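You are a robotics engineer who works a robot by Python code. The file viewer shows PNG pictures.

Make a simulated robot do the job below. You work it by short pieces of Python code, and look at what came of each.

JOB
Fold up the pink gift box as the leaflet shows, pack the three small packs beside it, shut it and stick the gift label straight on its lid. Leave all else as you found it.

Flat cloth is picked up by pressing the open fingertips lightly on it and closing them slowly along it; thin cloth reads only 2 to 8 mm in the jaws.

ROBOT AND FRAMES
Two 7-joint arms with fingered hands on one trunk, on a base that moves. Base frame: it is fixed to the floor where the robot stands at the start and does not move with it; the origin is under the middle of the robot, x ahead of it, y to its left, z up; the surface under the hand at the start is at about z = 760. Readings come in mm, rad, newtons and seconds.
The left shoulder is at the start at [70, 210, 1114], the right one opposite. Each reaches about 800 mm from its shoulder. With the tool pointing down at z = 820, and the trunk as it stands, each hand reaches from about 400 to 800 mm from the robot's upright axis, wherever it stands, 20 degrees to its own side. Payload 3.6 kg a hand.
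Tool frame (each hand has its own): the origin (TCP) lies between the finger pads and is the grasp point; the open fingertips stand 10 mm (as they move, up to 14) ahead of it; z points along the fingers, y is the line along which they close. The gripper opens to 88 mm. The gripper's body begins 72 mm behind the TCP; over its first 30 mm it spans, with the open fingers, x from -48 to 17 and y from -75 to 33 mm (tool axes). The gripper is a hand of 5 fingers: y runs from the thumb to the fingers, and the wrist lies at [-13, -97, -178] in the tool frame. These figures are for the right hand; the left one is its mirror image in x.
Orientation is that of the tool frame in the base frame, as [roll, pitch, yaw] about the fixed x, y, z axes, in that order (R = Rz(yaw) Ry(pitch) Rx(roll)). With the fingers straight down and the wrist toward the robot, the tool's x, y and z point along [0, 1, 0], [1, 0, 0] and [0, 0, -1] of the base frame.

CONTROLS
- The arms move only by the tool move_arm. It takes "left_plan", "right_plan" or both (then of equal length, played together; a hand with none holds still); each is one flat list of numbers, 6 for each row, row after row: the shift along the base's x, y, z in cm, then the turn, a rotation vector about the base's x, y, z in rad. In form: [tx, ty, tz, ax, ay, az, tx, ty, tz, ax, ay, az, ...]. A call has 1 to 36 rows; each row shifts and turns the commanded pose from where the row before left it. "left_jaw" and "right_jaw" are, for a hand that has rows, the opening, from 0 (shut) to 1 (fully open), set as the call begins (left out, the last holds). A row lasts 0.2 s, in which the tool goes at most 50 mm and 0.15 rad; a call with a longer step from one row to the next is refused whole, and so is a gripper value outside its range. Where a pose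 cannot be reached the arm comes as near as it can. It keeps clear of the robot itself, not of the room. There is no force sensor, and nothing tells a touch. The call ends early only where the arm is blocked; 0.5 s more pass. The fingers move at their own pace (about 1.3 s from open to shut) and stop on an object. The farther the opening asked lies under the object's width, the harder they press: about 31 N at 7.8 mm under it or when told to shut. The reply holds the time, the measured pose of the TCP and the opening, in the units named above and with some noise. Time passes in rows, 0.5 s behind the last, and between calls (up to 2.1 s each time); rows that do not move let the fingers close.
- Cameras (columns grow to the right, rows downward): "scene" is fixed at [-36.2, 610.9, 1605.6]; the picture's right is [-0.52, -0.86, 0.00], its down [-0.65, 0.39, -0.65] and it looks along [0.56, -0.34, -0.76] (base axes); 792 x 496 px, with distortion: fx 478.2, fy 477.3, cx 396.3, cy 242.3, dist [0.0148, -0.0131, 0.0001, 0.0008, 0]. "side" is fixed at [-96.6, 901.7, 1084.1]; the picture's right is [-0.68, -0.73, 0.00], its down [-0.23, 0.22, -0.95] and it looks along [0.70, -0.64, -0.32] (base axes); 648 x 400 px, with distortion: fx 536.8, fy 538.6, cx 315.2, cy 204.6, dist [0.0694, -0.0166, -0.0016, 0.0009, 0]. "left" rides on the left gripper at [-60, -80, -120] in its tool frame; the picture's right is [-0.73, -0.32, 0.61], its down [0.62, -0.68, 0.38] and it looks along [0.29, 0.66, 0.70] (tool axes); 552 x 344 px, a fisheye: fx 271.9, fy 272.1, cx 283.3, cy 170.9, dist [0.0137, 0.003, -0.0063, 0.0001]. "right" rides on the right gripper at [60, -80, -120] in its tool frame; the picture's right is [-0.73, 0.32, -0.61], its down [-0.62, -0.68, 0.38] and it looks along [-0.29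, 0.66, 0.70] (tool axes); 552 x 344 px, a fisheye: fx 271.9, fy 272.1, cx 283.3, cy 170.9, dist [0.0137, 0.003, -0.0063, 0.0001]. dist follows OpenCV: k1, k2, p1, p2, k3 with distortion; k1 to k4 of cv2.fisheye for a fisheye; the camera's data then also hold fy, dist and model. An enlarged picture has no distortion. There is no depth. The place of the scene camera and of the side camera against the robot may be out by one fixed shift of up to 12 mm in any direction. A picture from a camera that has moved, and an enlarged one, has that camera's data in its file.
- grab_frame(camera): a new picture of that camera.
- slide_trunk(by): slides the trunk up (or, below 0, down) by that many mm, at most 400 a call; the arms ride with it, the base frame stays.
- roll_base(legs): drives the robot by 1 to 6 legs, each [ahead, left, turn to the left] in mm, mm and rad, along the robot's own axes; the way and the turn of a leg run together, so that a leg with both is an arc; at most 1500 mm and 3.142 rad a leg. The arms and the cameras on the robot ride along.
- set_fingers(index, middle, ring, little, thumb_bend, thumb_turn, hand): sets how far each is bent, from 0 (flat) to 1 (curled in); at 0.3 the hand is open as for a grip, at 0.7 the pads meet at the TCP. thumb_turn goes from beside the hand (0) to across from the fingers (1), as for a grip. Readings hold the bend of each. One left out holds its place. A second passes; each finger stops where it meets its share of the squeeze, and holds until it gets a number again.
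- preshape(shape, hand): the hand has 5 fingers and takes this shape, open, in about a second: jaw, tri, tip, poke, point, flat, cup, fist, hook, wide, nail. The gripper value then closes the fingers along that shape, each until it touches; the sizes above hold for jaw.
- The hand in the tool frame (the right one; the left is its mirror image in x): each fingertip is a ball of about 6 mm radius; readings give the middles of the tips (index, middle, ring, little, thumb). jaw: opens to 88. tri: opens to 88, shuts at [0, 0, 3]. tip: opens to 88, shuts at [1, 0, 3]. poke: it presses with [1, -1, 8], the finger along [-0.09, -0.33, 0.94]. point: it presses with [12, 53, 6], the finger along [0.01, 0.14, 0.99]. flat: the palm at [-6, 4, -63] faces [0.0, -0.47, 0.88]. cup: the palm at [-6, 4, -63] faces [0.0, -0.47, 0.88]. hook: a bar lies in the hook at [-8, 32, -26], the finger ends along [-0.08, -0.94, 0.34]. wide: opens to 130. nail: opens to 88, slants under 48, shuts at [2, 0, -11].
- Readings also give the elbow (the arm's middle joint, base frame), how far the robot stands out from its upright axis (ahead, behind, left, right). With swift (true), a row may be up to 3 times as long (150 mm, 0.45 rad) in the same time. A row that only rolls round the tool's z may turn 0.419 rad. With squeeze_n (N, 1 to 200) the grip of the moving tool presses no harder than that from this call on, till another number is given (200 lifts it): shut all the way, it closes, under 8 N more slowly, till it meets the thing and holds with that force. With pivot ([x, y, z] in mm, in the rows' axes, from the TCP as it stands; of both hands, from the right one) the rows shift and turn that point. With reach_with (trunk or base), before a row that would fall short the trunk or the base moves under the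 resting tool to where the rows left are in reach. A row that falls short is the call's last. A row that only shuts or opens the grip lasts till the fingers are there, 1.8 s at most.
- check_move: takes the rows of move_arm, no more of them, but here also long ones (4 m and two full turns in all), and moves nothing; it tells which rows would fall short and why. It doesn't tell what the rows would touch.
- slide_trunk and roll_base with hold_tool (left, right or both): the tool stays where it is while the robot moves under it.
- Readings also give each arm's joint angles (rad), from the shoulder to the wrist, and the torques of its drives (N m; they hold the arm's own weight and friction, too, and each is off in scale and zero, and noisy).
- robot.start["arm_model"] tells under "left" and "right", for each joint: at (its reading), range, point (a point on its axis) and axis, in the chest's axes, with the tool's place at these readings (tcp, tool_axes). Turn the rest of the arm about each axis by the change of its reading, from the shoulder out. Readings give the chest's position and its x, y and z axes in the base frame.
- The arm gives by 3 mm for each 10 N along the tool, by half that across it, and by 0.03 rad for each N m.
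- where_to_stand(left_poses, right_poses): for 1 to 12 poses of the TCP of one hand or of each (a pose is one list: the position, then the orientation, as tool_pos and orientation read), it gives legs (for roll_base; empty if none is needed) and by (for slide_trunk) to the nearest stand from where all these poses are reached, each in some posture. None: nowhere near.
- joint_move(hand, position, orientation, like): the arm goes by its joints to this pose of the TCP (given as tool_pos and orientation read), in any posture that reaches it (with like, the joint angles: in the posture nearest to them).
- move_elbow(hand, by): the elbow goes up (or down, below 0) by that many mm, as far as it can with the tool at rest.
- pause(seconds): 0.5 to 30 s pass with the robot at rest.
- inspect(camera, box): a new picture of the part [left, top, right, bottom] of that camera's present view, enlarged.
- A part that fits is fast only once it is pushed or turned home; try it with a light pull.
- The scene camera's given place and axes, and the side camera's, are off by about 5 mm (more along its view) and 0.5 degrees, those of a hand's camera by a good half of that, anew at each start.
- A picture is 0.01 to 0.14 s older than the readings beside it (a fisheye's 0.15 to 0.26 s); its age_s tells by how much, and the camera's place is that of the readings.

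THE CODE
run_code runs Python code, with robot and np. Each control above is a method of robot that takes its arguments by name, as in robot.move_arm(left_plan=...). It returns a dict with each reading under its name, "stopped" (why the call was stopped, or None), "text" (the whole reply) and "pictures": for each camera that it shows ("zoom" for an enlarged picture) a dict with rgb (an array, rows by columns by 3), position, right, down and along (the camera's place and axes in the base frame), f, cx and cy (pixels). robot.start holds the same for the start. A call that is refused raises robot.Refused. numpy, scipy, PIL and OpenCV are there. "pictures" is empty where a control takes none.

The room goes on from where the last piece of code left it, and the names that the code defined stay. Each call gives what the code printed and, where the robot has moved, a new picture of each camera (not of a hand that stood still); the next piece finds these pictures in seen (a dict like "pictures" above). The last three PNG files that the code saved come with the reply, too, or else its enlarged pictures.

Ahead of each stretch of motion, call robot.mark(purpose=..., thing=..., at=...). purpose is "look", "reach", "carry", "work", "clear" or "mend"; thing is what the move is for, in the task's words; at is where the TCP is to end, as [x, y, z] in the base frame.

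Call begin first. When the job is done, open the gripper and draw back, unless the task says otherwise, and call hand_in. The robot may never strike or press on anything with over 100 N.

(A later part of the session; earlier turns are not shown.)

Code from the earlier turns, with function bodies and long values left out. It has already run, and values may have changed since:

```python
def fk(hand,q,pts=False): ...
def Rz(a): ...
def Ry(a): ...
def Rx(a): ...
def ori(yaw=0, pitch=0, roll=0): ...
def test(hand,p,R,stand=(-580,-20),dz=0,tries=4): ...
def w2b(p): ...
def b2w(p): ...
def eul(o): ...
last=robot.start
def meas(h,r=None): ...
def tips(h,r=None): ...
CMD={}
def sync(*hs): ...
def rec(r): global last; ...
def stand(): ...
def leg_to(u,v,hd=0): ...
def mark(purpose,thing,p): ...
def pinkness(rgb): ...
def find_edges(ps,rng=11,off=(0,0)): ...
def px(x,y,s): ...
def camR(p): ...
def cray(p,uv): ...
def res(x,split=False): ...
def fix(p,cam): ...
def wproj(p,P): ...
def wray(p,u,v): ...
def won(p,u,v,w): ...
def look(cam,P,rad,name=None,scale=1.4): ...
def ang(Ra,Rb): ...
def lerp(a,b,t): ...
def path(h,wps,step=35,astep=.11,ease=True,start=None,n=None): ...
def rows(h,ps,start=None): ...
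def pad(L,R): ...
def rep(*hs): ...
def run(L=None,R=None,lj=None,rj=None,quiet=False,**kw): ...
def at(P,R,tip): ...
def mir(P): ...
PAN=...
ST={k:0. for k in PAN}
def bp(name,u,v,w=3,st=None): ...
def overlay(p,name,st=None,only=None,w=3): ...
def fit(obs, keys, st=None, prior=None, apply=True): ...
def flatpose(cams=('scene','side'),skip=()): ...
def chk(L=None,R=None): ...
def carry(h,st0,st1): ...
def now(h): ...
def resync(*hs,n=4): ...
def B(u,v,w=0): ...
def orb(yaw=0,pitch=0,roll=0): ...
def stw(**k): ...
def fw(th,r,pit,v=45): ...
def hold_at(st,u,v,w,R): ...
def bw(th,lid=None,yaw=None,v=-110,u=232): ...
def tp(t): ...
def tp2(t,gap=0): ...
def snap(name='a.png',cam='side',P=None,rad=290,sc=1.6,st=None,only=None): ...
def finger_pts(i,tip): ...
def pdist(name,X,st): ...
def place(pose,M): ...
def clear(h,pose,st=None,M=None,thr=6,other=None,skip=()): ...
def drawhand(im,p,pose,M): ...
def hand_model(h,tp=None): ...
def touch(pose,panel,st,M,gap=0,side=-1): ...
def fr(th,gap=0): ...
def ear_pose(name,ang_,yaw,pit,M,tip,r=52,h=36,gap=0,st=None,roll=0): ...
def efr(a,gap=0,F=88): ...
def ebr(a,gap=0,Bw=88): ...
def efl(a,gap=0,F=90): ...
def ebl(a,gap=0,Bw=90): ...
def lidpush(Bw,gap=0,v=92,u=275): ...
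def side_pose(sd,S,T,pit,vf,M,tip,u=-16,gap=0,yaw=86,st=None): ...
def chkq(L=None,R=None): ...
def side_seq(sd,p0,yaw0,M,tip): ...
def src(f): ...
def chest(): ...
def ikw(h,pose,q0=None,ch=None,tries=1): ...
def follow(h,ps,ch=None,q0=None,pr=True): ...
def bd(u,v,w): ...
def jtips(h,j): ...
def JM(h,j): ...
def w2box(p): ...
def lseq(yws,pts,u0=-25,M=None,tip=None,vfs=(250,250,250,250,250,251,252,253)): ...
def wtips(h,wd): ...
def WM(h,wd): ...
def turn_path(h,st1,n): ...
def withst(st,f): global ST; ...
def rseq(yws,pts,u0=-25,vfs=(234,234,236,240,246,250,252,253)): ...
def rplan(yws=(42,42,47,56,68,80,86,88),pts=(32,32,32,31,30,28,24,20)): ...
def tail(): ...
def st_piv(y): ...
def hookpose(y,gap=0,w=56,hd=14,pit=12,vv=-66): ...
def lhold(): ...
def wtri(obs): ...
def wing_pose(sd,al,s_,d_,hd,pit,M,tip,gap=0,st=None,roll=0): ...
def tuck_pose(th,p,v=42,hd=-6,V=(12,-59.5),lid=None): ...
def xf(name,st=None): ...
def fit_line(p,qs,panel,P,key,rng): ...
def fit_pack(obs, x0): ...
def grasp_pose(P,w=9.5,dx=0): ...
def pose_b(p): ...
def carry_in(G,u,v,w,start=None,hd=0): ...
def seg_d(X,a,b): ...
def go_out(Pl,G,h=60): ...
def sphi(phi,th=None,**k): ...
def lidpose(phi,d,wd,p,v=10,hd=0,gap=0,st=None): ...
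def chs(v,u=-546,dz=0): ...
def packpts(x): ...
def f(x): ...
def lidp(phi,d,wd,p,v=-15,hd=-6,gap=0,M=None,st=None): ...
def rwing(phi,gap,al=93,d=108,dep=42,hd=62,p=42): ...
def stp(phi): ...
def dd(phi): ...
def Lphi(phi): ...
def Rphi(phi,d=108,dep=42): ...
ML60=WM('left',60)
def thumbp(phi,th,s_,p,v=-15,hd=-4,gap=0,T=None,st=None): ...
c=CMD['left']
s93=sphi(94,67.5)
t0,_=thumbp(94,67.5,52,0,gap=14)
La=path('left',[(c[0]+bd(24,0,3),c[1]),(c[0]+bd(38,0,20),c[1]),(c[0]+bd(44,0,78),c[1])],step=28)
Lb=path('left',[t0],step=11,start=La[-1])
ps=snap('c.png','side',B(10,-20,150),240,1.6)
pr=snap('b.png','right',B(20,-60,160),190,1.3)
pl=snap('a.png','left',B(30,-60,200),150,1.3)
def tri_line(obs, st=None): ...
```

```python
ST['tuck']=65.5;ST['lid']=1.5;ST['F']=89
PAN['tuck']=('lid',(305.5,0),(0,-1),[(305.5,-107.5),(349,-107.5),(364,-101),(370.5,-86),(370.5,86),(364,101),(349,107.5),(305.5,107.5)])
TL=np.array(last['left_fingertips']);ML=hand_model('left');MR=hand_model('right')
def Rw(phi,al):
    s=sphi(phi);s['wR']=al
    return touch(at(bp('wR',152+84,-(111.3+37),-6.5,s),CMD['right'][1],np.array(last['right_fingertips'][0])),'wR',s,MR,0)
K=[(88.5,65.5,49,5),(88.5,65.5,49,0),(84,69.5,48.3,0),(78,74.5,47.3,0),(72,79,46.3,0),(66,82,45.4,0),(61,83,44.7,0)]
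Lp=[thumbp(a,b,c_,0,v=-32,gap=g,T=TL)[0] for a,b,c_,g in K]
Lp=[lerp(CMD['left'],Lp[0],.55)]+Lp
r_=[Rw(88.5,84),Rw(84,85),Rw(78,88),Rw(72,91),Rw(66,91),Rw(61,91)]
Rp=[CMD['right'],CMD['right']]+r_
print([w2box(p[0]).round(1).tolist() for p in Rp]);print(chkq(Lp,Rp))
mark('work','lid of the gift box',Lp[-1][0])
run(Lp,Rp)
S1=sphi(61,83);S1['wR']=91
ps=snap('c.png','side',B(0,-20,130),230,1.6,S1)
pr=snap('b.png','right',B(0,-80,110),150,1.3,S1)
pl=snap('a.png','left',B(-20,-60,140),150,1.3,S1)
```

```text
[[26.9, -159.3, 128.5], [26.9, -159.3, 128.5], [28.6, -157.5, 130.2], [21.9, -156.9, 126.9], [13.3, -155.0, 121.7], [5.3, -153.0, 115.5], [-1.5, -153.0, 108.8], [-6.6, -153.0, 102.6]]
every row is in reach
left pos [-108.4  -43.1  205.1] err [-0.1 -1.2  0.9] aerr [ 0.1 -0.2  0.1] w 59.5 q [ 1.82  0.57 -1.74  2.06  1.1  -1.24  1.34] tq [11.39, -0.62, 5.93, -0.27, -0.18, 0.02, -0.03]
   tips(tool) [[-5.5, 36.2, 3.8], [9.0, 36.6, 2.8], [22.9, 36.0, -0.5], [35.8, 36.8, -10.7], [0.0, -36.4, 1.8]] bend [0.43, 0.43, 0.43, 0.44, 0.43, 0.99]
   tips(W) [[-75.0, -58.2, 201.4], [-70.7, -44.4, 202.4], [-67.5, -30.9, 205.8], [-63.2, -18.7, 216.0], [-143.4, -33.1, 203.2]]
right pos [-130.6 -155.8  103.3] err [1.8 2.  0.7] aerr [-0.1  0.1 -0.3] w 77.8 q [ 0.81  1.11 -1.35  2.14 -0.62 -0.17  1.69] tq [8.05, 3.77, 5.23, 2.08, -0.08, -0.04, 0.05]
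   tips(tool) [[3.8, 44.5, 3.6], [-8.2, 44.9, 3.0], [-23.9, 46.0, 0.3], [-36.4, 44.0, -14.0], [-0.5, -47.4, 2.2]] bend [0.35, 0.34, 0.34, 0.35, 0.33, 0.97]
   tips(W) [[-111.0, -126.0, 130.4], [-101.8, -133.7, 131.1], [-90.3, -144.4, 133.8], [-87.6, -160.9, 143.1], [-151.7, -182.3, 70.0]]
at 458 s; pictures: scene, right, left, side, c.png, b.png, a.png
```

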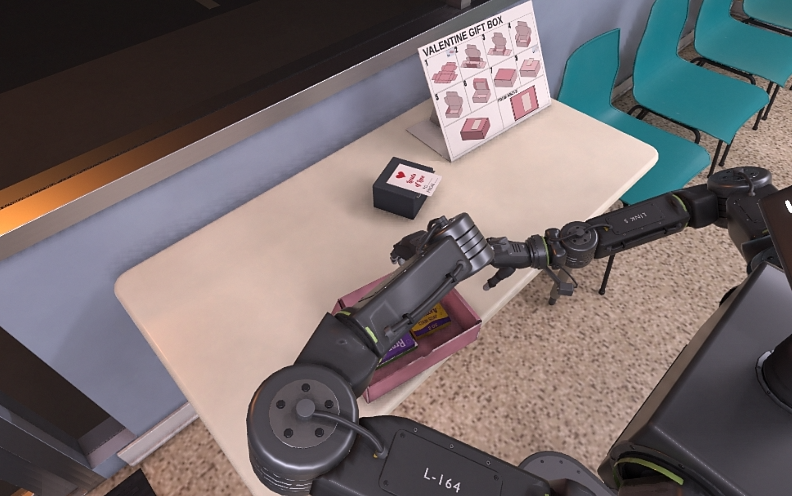

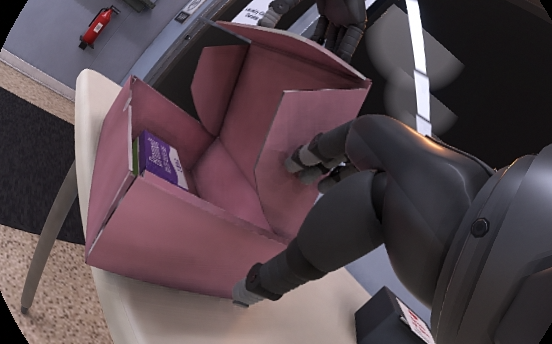

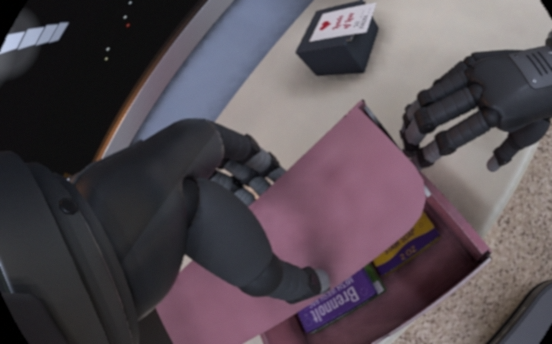

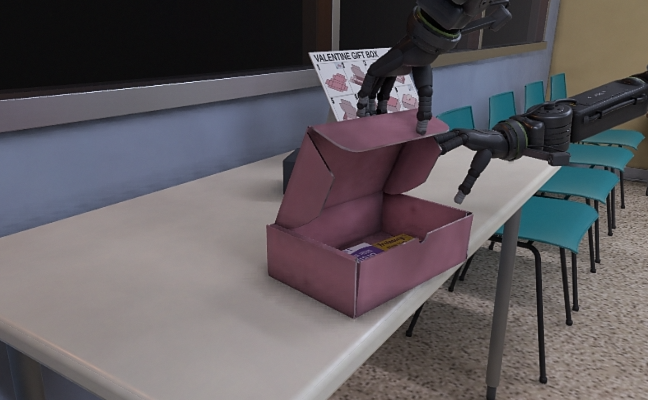

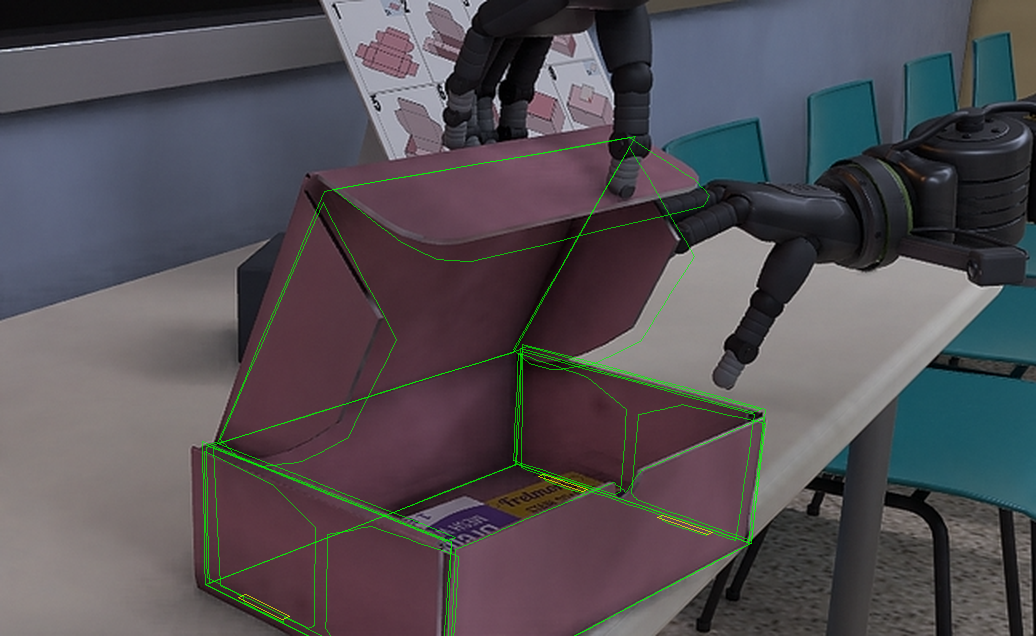

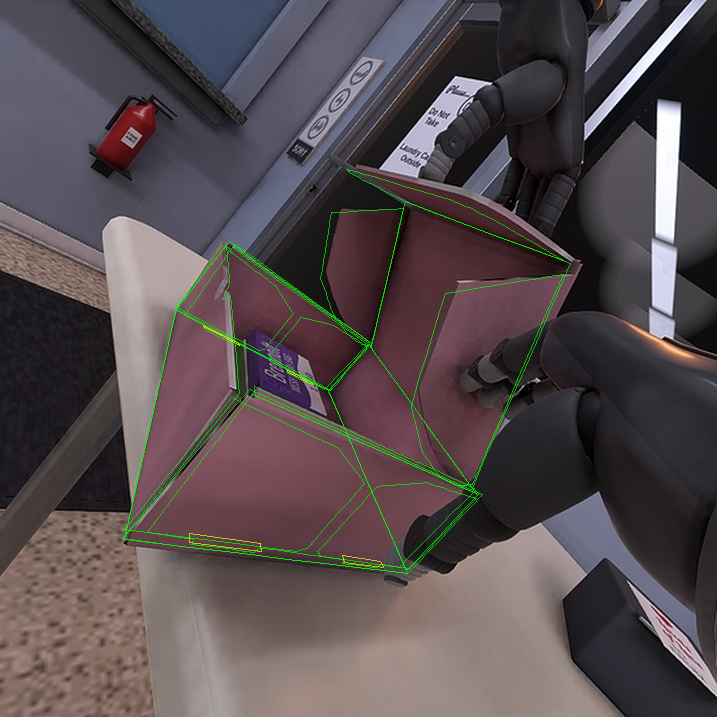

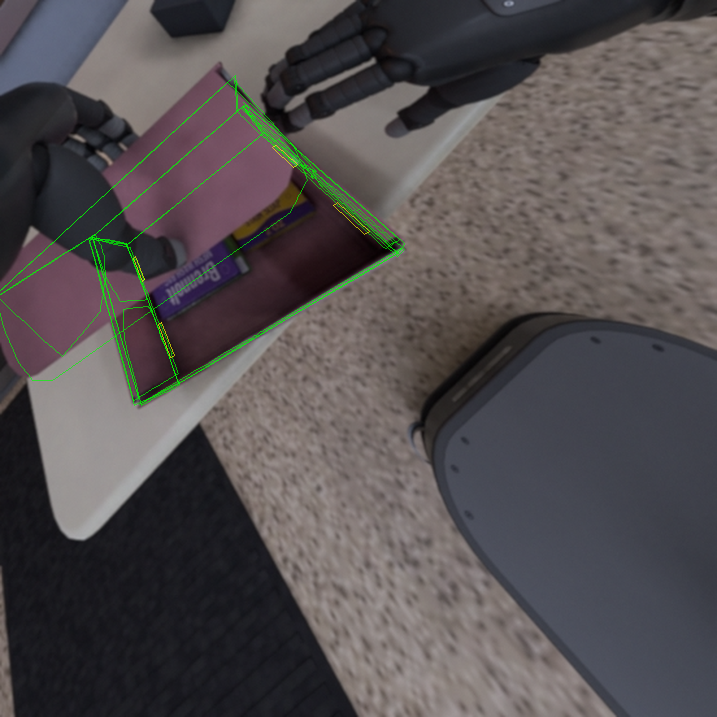

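```python
def lidstate(tipobs,corobs):
    T,e1=tri_line(tipobs);C,e2=tri_line(corobs)
    H=w2box(bp('lid',152,0,3))[[0,2]]
    d=C-H;phi=np.degrees(np.arctan2(d[1],-d[0]))-1.1
    s=sphi(phi);Hh=w2box(bp('lid',305.5,0,3,s))[[0,2]];d=T-Hh
    th=phi-np.degrees(np.arctan2(d[1],-d[0]))+1.3
    s['tuck']=th;R,t=xf('tuck',s);q=(tips('left')[4]-t)@R
    R,t=xf('lid',s);f=(tips('left')[1]-t)@R
    print('tip',T,e1,'corner',C,e2,'r',np.linalg.norm(C-H).round(1),'phi %.1f th %.1f len %.1f'%(phi,th,np.linalg.norm(d)),'thumb s %.1f n %.1f'%(q[0]-305.5,-q[2]),'finger d %.1f n %.1f'%(305.5-f[0],-f[2]))
    return s
S1=lidstate([(ps,[(480,240),(580,215),(680,191)]),(pl,[(250,228),(120,312)]),(pr,[(357,166)])],[(ps,[(307,175)]),(pl,[(220,64)]),(pr,[(580,262)])])
pa=look('side',B(50,115,85),55,'a.png',1.3)
pb=look('side',B(50,-115,85),55,'b.png',1.3)
pc=look('side',tips('left')[4],45,'c.png',1.3)
```

```text
tip [-51.  193.5] [-0.6  0.   0.4 -1.3  1.4  0. ] corner [ 12.4 216.2] [-0.1  0.1  0.1] r 155.9 phi 63.4 th 82.0 len 64.7 thumb s 54.2 n 5.2 finger d 17.9 n 9.8
at 458 s; pictures: a.png, b.png, c.png
```

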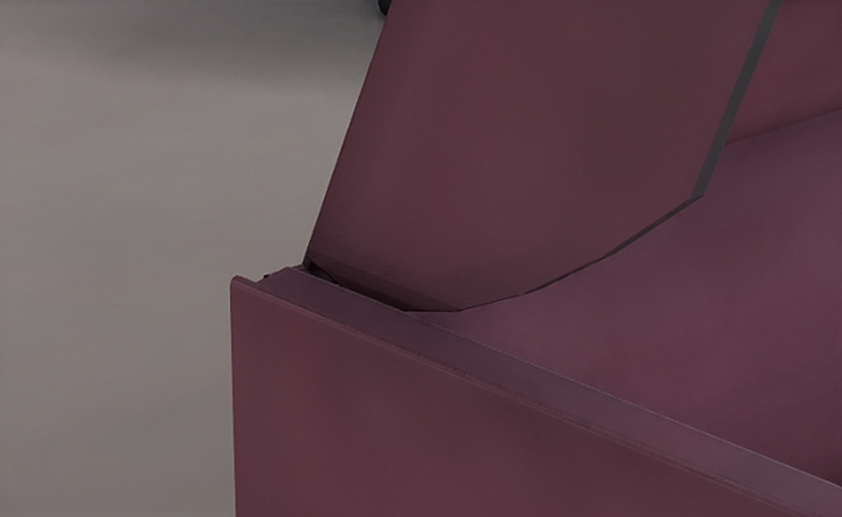

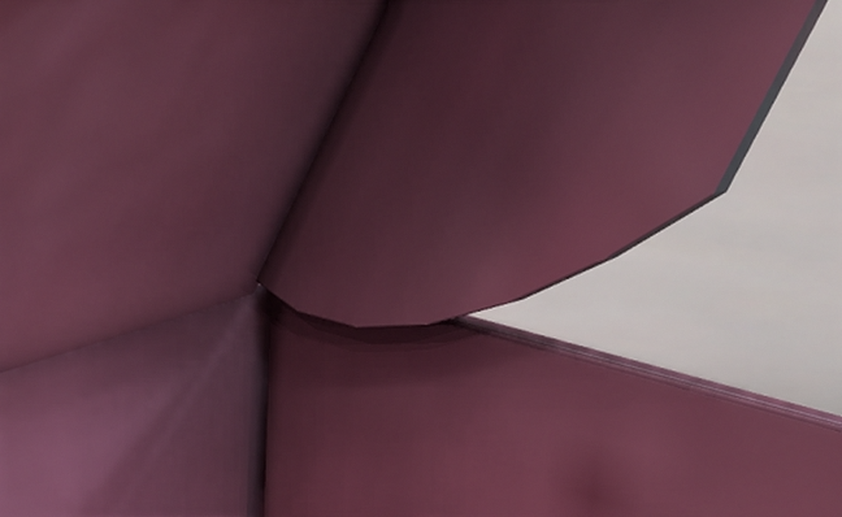

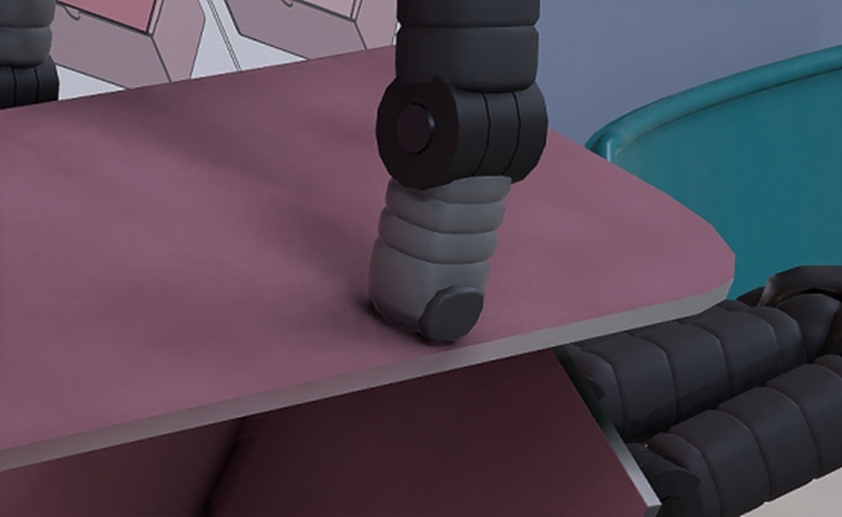

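```python
from scipy.optimize import brentq
ST.update(lid=S1['lid'],tuck=S1['tuck'],wR=90)
TL=np.array(last['left_fingertips']);TR=np.array(last['right_fingertips']);ML=hand_model('left');MR=hand_model('right')
def grasp(phi,th,s_,g=0,v=-32,hd=-3,st=None,pmin=0,n=5.5):
    def ps_(p): return thumbp(phi,th,s_,p,v=v,hd=hd,gap=n-6.3,T=TL,st=st)
    def f(p):
        P,s=ps_(p);R,t=xf('lid',s);return (-((P[0]+TL[:2]@P[1].T-t)@R)[:,2]).min()-6-g
    p=max(pmin,brentq(f,-40,70));return ps_(p)+(p,f(p))
def shifted(du,dv=0,**k):
    s=dict(ST);d=bd(du,dv,0);s['u']+=d[0];s['v']+=d[1];s.update(k);return s
KL=[(60,82,53.7),(55,81,52),(50,81,48.5),(45,81.5,44.5),(41,83,43),(38.5,84,42.5)]
Lp=[]
for a in KL:
    P,s,p,g=grasp(*a);Lp.append(P);print(a,'pitch %.1f gap %.1f'%(p,g),w2box(P[0]).round(0),clear('left',P,s,ML,8))
SB=shifted(55,lid=90-36,tuck=90)
def backp(st,hd=58,p=12,roll=10,v=-52,w=60,gap=0):
    return touch(at(bp('base',90,v,w,st),Rz(st['yaw'])@ori(hd,p,roll),TR[0]),'B',st,MR,gap)
BK=backp(SB);print(w2box(BK[0]),clear('right',BK,SB,MR,20),[w2box(BK[0]+BK[1]@t).round(0) for t in TR])
c=CMD['right']
Rp=path('right',[(c[0]+bd(12,-20,0),c[1]),(B(85,-165,82),orb(60,28,4)),(BK[0]+bd(0,-20,8),BK[1]),BK],step=34,astep=.12)
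Lp2=path('left',Lp,n=len(Rp));print(len(Rp),chkq(Lp2,Rp))
for l,r_,ph in zip(Lp2,Rp,np.linspace(62,38,len(Rp))): print(w2box(r_[0]).round(0),clear('right',r_,sphi(ph),MR,14,(l,ML)))
```

```text
Traceback (most recent call last):
  File "code181", line 14, in <module>
    P,s,p,g=grasp(*a);Lp.append(P);print(a,'pitch %.1f gap %.1f'%(p,g),w2box(P[0]).round(0),clear('left',P,s,ML,8))
            ~~~~~^^^^
  File "code181", line 8, in grasp
    p=max(pmin,brentq(f,-40,70));return ps_(p)+(p,f(p))
               ~~~~~~^^^^^^^^^^
ValueError: f(a) and f(b) must have different signs
at 458 s; pictures: none, as the robot has not moved
```

```python
def grasp(phi,th,s_,g=0,v=-32,hd=-3,st=None,pmin=0,n=5.5):
    def ps_(p): return thumbp(phi,th,s_,p,v=v,hd=hd,gap=n-6.3,T=TL,st=st)
    def f(p):
        P,s=ps_(p);R,t=xf('lid',s);return (-((P[0]+TL[:2]@P[1].T-t)@R)[:,2]).min()-6-g
    p=max(pmin,brentq(f,-40,88-phi));return ps_(p)+(p,f(p))
def shifted(du,dv=0,**k):
    s=dict(ST);d=bd(du,dv,0);s['u']+=d[0];s['v']+=d[1];s.update(k);return s
Lp=[]
for a in KL:
    P,s,p,g=grasp(*a);Lp.append(P);print(a,'pitch %.1f gap %.1f'%(p,g),w2box(P[0]).round(0),clear('left',P,s,ML,8))
SB=shifted(55,lid=90-36,tuck=90)
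def backp(st,hd=58,p=12,roll=10,v=-52,w=60,gap=0):
    return touch(at(bp('base',90,v,w,st),Rz(st['yaw'])@ori(hd,p,roll),TR[0]),'B',st,MR,gap)
BK=backp(SB);print(w2box(BK[0]),clear('right',BK,SB,MR,20),[w2box(BK[0]+BK[1]@t).round(0) for t in TR])
c=CMD['right']
Rp=path('right',[(c[0]+bd(12,-20,0),c[1]),(B(85,-165,82),orb(60,28,4)),(BK[0]+bd(0,-20,8),BK[1]),BK],step=34,astep=.12)
Lp2=path('left',Lp,n=len(Rp));print(len(Rp),chkq(Lp2,Rp),w2box(CMD['left'][0]))
for l,r_,ph in zip(Lp2,Rp,np.linspace(62,38,len(Rp))): print(w2box(r_[0]).round(0),clear('right',r_,sphi(ph),MR,14,(l,ML)))
```

```text
(60, 82, 53.7) pitch 0.0 gap 0.5 [-14. -34. 198.] lid:index3:1 lid:middle3:2 lid:ring3:4 tuck:thumb3:-1
(55, 81, 52) pitch 1.4 gap -0.0 [-23. -34. 189.] lid:index3:-0 lid:middle3:2 lid:ring3:3 tuck:thumb3:-1
(50, 81, 48.5) pitch 1.9 gap -0.0 [-29. -34. 178.] lid:index3:-0 lid:middle3:2 lid:ring3:4 tuck:thumb3:-1
(45, 81.5, 44.5) pitch 2.3 gap -0.0 [-34. -34. 168.] lid:index3:-0 lid:middle3:2 lid:ring3:4 tuck:thumb3:-1
(41, 83, 43) pitch 5.1 gap 0.0 [-38. -34. 159.] lid:index3:0 lid:middle3:1 lid:ring3:4 tuck:thumb3:-1
(38.5, 84, 42.5) pitch 7.3 gap -0.0 [-41. -34. 153.] lid:index3:-0 lid:middle3:1 lid:ring3:4 tuck:thumb3:-1
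[123.52 -91.    53.7 ] B:index2:0 B:index3:1 B:index1:10 lid:index2:1 lid:index3:4 lid:index1:8 eBR:thumb3:0 eBR:thumb2:2 eBR:thenar:14 SR:thumb3:-2 SR:thumb2:-0 SR:thenar:7 PR:thumb2:3 PR:thenar:7 PR:thumb3:15 IR:thumb3:5 IR:thumb2:7 IR:thenar:14 wR:thumb2:10 wR:thenar:10 wR:thumb3:11 [array([145., -52.,  60.]), array([155., -58.,  59.]), array([169., -66.,  59.]), array([179., -78.,  70.]), array([  98., -129.,   42.])]
8 every row is in reach [ -7.05 -34.59 204.23]
[   1. -166.  103.] wR:index3:12
[  27. -171.   97.] 
[  56. -168.   90.] 
[  85. -165.   82.] 
[  99. -146.   75.] 
[ 113. -126.   67.] 
[ 124. -105.   59.] 
[124. -91.  54.] B:thumb3:12 B:thumb2:13 eBR:thumb3:12 eBR:thumb2:13 SR:thumb3:12 SR:thumb2:13
at 458 s; pictures: scene, side
```

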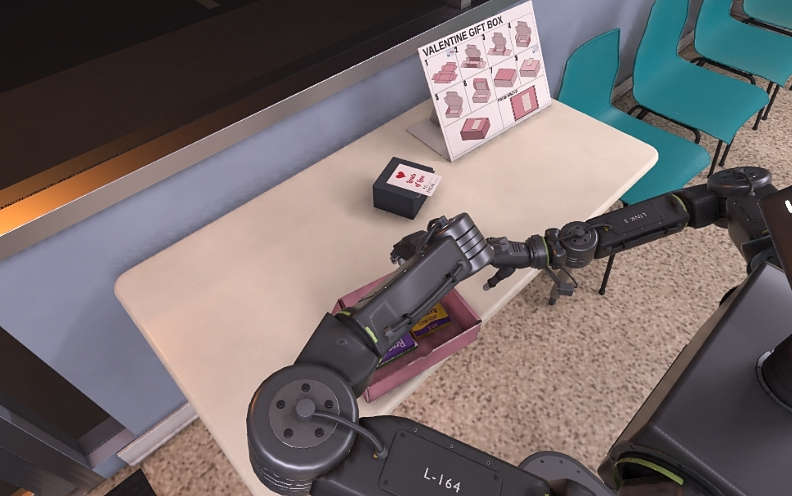

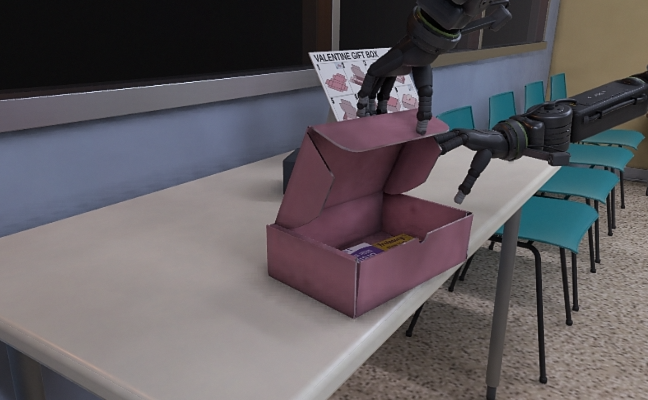

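```python
SB=shifted(50,lid=90-36,tuck=90)
for wd,hd,p,roll,v in [(100,72,12,8,-45),(105,70,15,8,-45),(105,75,15,10,-45),(110,75,20,10,-42),(110,68,20,10,-45),(115,72,20,12,-42)]:
    T=wtips('right',wd);M=WM('right',wd)
    bk=touch(at(bp('base',90,v,62,SB),Rz(SB['yaw'])@ori(hd,p,roll),T[0]),'B',SB,M,0)
    print((wd,hd,p,roll,v),w2box(bk[0]).round(0),clear('right',bk,SB,M,16),'thumb',w2box(bk[0]+bk[1]@T[4]).round(0));follow('right',[bk])
```

```text
(100, 72, 12, 8, -45) [125. -97.  48.] B:index2:0 B:index3:1 B:index1:10 lid:index2:1 lid:index3:3 lid:index1:8 eBR:thumb2:16 SR:thumb2:13 SR:thenar:14 PR:thumb2:15 thumb [ 107. -149.   39.]
e=0 m=0.52 q=[1.53, 0.5, -2.05, 1.22, -0.52, 0.45, 2.15] el=[-246. -408.  328.]
(105, 70, 15, 8, -45) [123. -97.  43.] B:index2:0 B:index3:1 B:index1:9 lid:index2:1 lid:index3:3 lid:index1:7 SR:thumb2:14 SR:thenar:15 thumb [ 102. -151.   32.]
e=0 m=0.73 q=[1.07, 0.56, -1.27, 1.27, 1.74, -0.69, -0.58] el=[-283. -425.  228.]
(105, 75, 15, 10, -45) [126. -99.  43.] B:index2:0 B:index3:0 B:index1:9 lid:index2:1 lid:index3:3 lid:index1:7 thumb [ 109. -154.   32.]
e=0 m=0.81 q=[1.34, 0.53, -1.74, 1.15, -0.74, 0.6, 2.17] el=[-257. -416.  284.]
(110, 75, 20, 10, -42) [126. -95.  36.] B:index2:0 B:index3:1 B:index1:7 lid:index2:1 lid:index3:3 lid:index1:5 SR:palm:15 PR:palm:12 wR:palm:13 table:thumb3:15 thumb [ 108. -152.   21.]
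e=0 m=0.85 q=[1.26, 0.55, -1.66, 1.15, -0.69, 0.56, 2.06] el=[-265. -420.  265.]
(110, 68, 20, 10, -45) [121. -96.  36.] B:index2:0 B:index3:1 B:index1:6 lid:index2:1 lid:index3:4 lid:index1:4 SR:palm:13 SR:thumb2:16 PR:palm:12 wR:palm:8 table:thumb3:15 thumb [  96. -151.   21.]
e=0 m=0.76 q=[1.34, 0.6, -1.81, 1.3, -0.66, 0.34, 2.18] el=[-267. -434.  283.]
(115, 72, 20, 12, -42) [122. -96.  33.] B:index2:0 B:index3:1 B:index1:5 lid:index2:1 lid:index3:4 lid:index1:4 SR:palm:12 PR:palm:9 IR:palm:14 wR:palm:9 table:thumb3:13 thumb [  99. -155.   19.]
e=0 m=0.87 q=[1.27, 0.57, -1.69, 1.2, -0.68, 0.5, 2.12] el=[-267. -426.  267.]
at 458 s; pictures: none, as the robot has not moved
```

```python
TR105=wtips('right',105);MR105=WM('right',105)
BK=touch(at(bp('base',90,-45,59,SB),Rz(SB['yaw'])@ori(74,14,10),TR105[0]),'B',SB,MR105,0)
c=CMD['right']
Rp=path('right',[(c[0]+bd(10,-26,0),c[1]),(B(88,-172,80),orb(68,28,4)),(BK[0]+bd(2,-26,10),BK[1]),BK],step=30,astep=.11)
Lp2=path('left',Lp,n=len(Rp));ck=chkq(Lp2,Rp);print(len(Rp),ck)
bad=[clear('right',r_,sphi(ph),MR105,6,(l,ML)) for l,r_,ph in zip(Lp2,Rp,np.linspace(62,38,len(Rp)))];print(bad)
if ck.startswith('every') and not any(bad[1:]):
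    mark('work','lid of the gift box',Lp2[-1][0])
    run(Lp2,Rp,rj=105/130)
    S1=sphi(38.5,84)
    ps=snap('c.png','side',B(0,-20,100),210,1.6,S1)
    pr=snap('b.png','right',B(50,-80,80),130,1.3,S1)
    pl=snap('a.png','left',B(-50,-60,110),130,1.3,S1)
```

```text
9 every row is in reach
['', '', '', '', '', '', '', '', '']
left pos [-141.4  -34.2  154.2] err [-0.4 -0.   1.1] aerr [ 0.  -0.1 -0.1] w 52.9 q [ 1.79  0.6  -1.92  2.28  0.74 -1.24  1.65] tq [9.69, -1.07, 5.09, -0.06, -0.37, -0.04, -0.02]
   tips(tool) [[-4.8, 33.7, 3.6], [8.1, 32.6, 4.2], [22.8, 28.3, -0.3], [36.1, 29.7, -9.6], [-0.2, -33.6, 2.3]] bend [0.45, 0.46, 0.49, 0.5, 0.46, 0.99]
   tips(W) [[-109.9, -47.7, 154.9], [-107.6, -34.9, 154.2], [-108.4, -19.5, 158.1], [-104.8, -6.7, 167.6], [-173.4, -25.8, 147.7]]
right pos [   8.9 -130.6   42. ] err [0.7 1.5 1.2] aerr [-0.1 -0.1 -0.3] w 105.4 q [ 1.46  0.51 -1.97  1.18 -0.48  0.51  2.06] tq [14.77, -0.22, 5.39, -1.31, 0.4, -0.1, 0.06]
   tips(tool) [[4.5, 58.3, -2.8], [-8.5, 58.8, -2.9], [-22.8, 59.3, -5.4], [-36.1, 55.4, -20.9], [-0.1, -57.4, -3.6]] bend [0.25, 0.24, 0.23, 0.17, 0.0, 1.0]
   tips(W) [[34.1, -80.7, 59.4], [45.6, -86.4, 57.4], [58.3, -93.4, 57.4], [68.4, -107.4, 69.0], [-19.4, -179.6, 31.8]]
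at 461 s; pictures: scene, right, left, side, c.png, b.png, a.png
```

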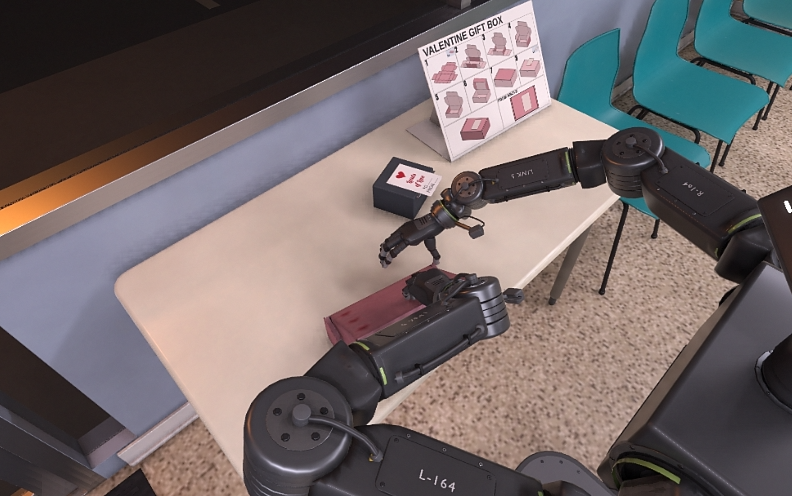

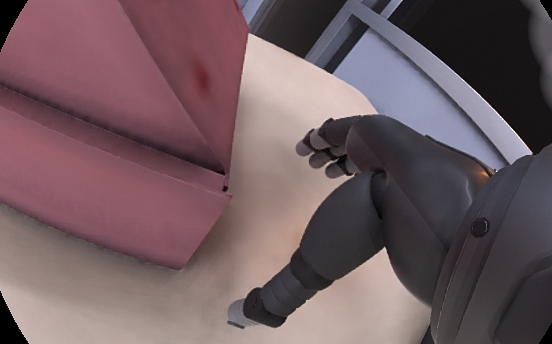

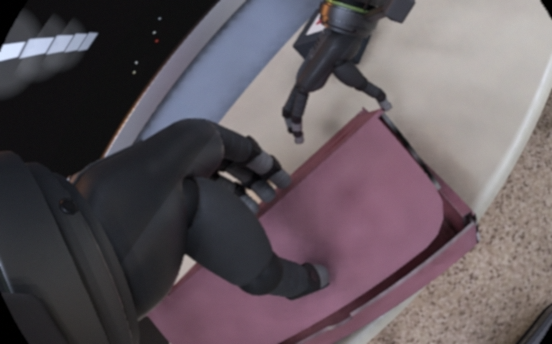

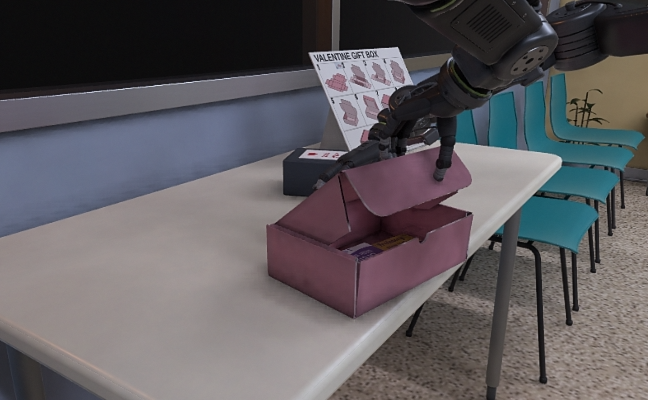

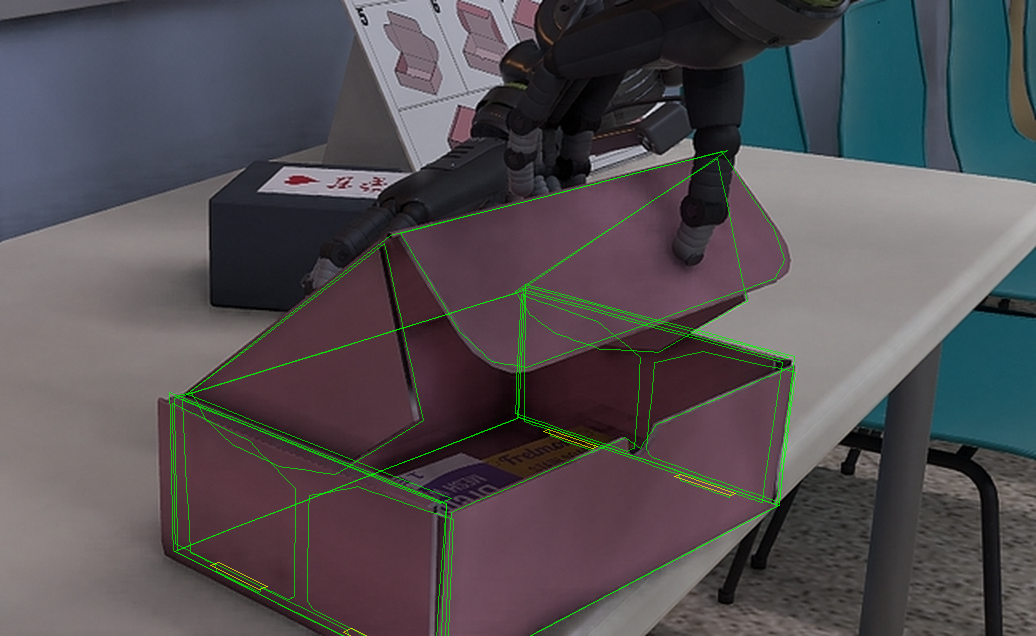

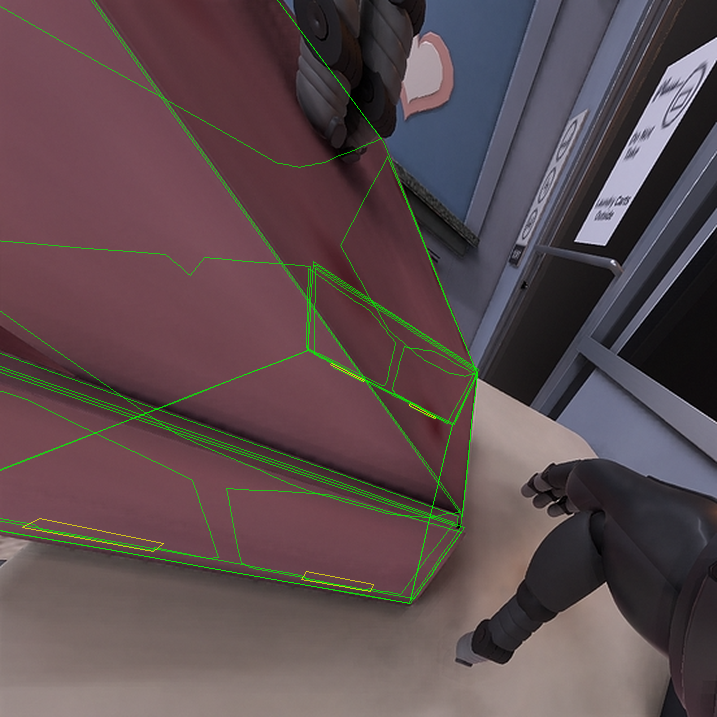

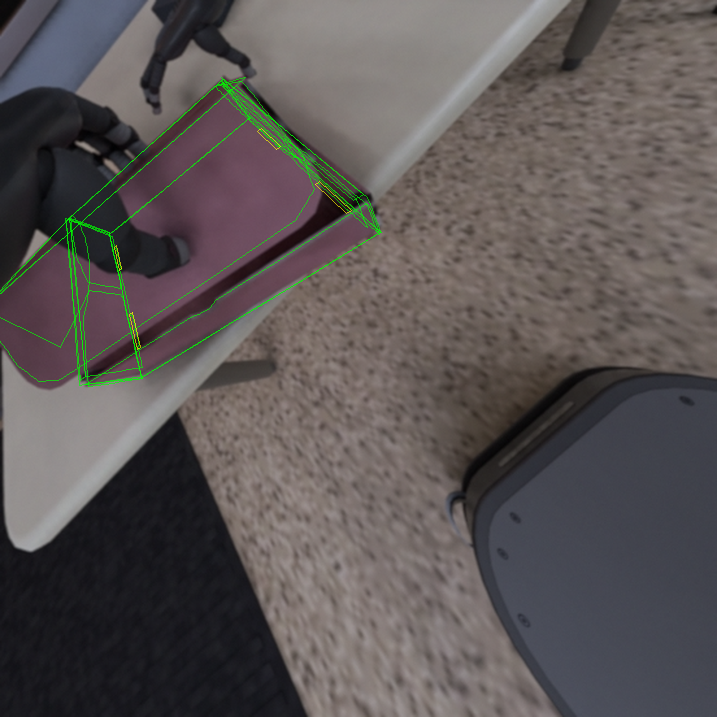

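```python
S1=lidstate([(ps,[(520,371),(650,324),(775,283)]),(pl,[(300,226),(130,340)])],[(ps,[(389,235)]),(pl,[(243,77)])])
TL=np.array(last['left_fingertips']);ML=hand_model('left')
R,t=xf('tuck',S1);s_now=((tips('left')[4]-t)@R)[0]-305.5
SB=shifted(50)
P1,s1,p,g=grasp(37.5,88,s_now-.5,st=shifted(6));print(p,w2box(P1[0]))
P2,s2,p,g=grasp(36,92,s_now-1,st=SB);print(p,w2box(P2[0]),w2box(CMD['left'][0]))
Lp=path('left',[P1,P2],step=11,astep=.05);ck=chkq(Lp);print(len(Lp),ck,clear('left',P2,s2,ML,8,(CMD['right'],hand_model('right'))))
if ck.startswith('every'):
    mark('mend','gift box',P2[0])
    run(Lp,None);rep('right')
    S1=s2
    ps=snap('c.png','side',B(40,-20,90),210,1.6,S1)
    pr=snap('b.png','right',B(110,-80,70),110,1.3,S1)
    pl=snap('a.png','left',B(-10,-60,100),130,1.3,S1)
```

```text
tip [-89.6 125.6] [ 0.2  0.3 -0.6  0.1 -0.1] corner [-39.2 170.9] [0. 0.] r 152.3 phi 37.7 th 81.6 len 64.7 thumb s 38.2 n 3.6 finger d 36.3 n 5.9
8.309478336532747 [-33.92 -33.52 152.41]
9.930957136709548 [ 10.15 -33.51 147.72] [-40.65 -33.88 153.09]
6 every row is in reach lid:middle3:-0 lid:ring3:0 lid:index3:1 tuck:thumb3:-1
left pos [-92.3 -43.4 147.6] err [-1.1  1.  -0.1] aerr [ 0.   0.4 -0. ] w 53.7 q [ 1.74  0.56 -1.91  2.11  0.71 -1.15  1.58] tq [11.02, 0.07, 6.03, -0.12, -0.74, -0.01, 0.04]
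   tips(tool) [[-4.9, 31.8, 2.4], [9.0, 32.7, 3.1], [22.8, 28.3, -0.3], [36.1, 29.7, -9.6], [-0.1, -35.2, 1.8]] bend [0.46, 0.46, 0.49, 0.5, 0.45, 0.99]
   tips(W) [[-62.9, -56.3, 150.5], [-58.3, -43.2, 150.0], [-59.5, -28.6, 152.6], [-56.2, -15.7, 162.0], [-125.6, -34.6, 140.0]]
right pos [   8.6 -130.9   42.3] err [0.3 1.3 1.5] aerr [-0.1 -0.1 -0.3] w 105.5 q [ 1.46  0.51 -1.97  1.18 -0.48  0.51  2.06] tq [14.62, -1.22, 5.34, -1.4, 0.4, 0.07, 0.03]
   tips(tool) [[4.5, 58.3, -2.8], [-8.5, 58.8, -2.9], [-22.8, 59.3, -5.4], [-36.1, 55.4, -20.9], [-0.1, -57.4, -3.6]] bend [0.25, 0.24, 0.23, 0.17, 0.0, 1.0]
   tips(W) [[33.7, -80.9, 59.7], [45.3, -86.6, 57.7], [58.0, -93.6, 57.7], [68.1, -107.6, 69.3], [-19.7, -179.9, 32.1]]
at 463 s; pictures: scene, left, side, c.png, b.png, a.png
```

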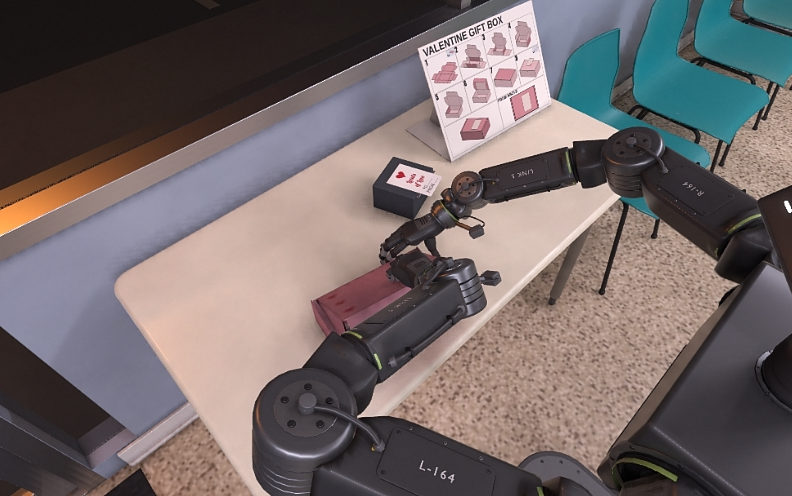

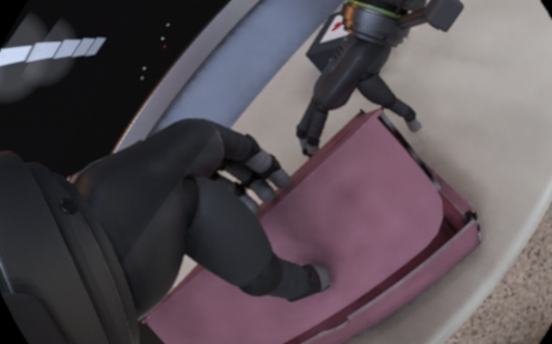

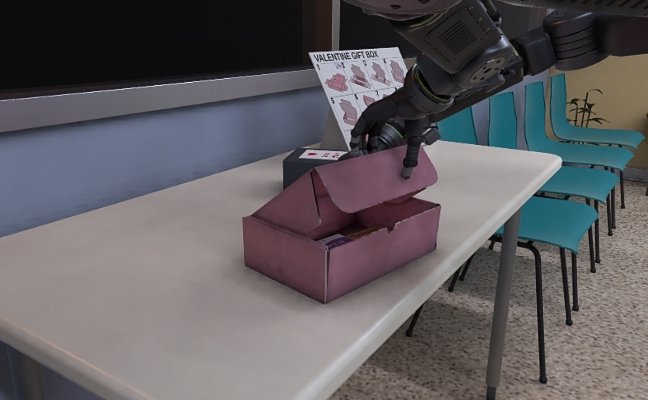

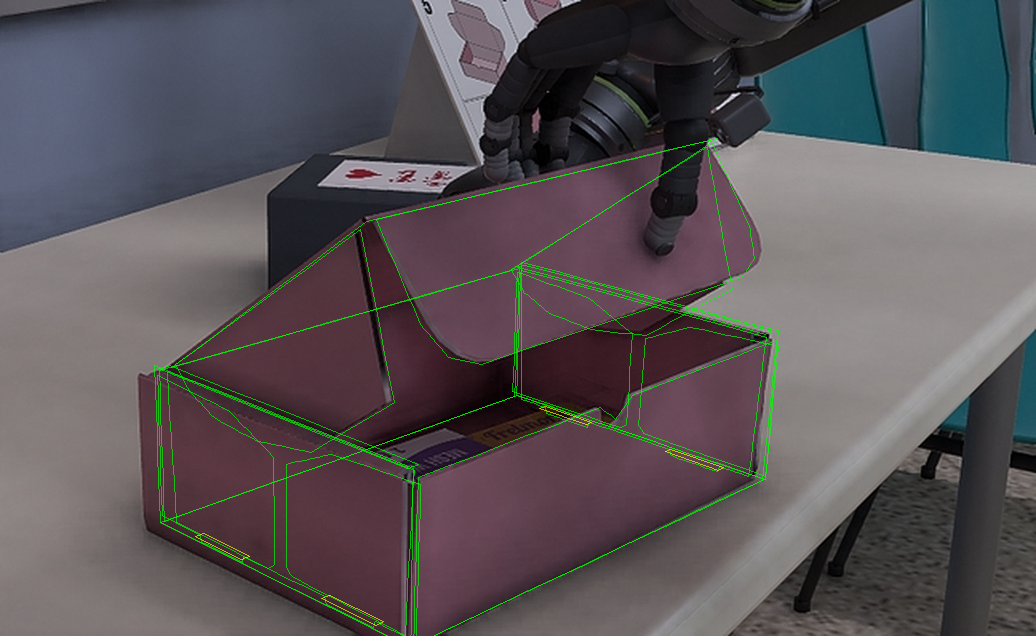

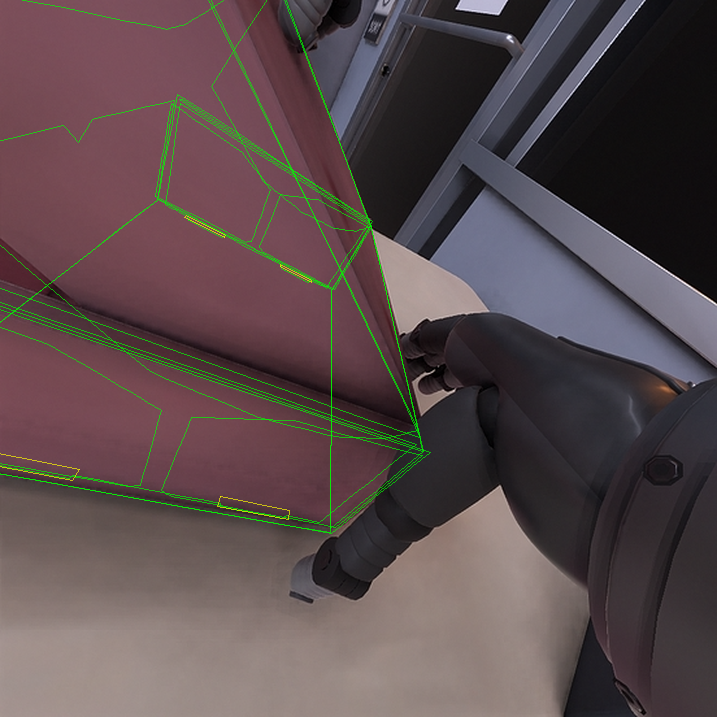

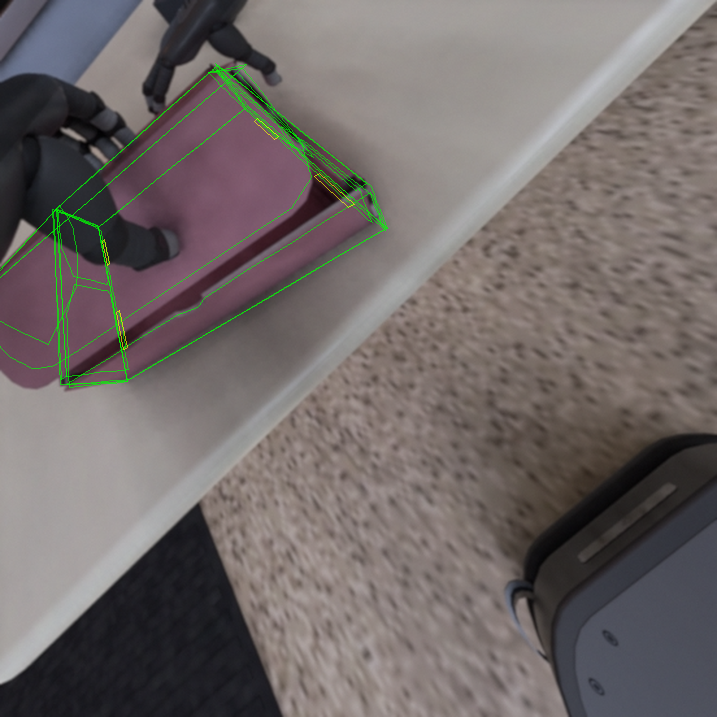

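```python
ST.update(u=SB['u'],v=SB['v'],lid=s2['lid'],tuck=88)
fit([(ps,(139,376),'SL',(80,197,0)),(ps,(146,527),'SL',(80,121.5,0)),(ps,(771,342),'F',(-151,-119.5,0)),(ps,(762,482),'F',(-79.5,-119.5,0)),(ps,(629,395),'F',(-151,-11,1.5)),(ps,(365,216),'lid',(306,112.5,0)),
 (pl,(65,390),'F',(-151,119.5,0)),(pl,(203,297),'F',(-151,-11,1.5)),(pl,(371,197),'F',(-151,-119.5,0))],['u','v','yaw','lid'])
S1=lidstate([(ps,[(500,360),(620,322),(745,277)]),(pl,[(290,222),(120,340)])],[(ps,[(365,216)]),(pl,[(238,65)])])
print('F top',tri_line([(pl,[(300,240),(120,356)]),(ps,[(700,368),(500,448)])]))
print([w2box(t).round(0) for t in tips('right')])
pa=look('left',B(85,-45,70),50,'a.png',1.3)
pb=look('scene',B(85,-70,70),70,'b.png',1.3)
pc=look('left',B(-80,-30,90),80,'c.png',1.3)
```

```text
{'u': -43.3, 'v': -17.0, 'yaw': -11.1, 'lid': 54.4} res [3.1 0.8 1.3 1.2 0.7 1.6 1.1 0.8 2. ]
tip [-90.3 115.1] [ 0.4 -0.4  0.   0.4 -0.4] corner [-48.8 169.8] [0. 0.] r 159.2 phi 35.2 th 84.3 len 66.1 thumb s 38.8 n 5.1 finger d 37.6 n 6.4
F top (array([-84.6,  76.1]), array([-0.2,  0.2,  0.1, -0.1]))
[array([ 88., -48.,  60.]), array([100., -51.,  58.]), array([114., -56.,  58.]), array([127., -67.,  69.]), array([  54., -155.,   32.])]
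at 463 s; pictures: a.png, b.png, c.png
```

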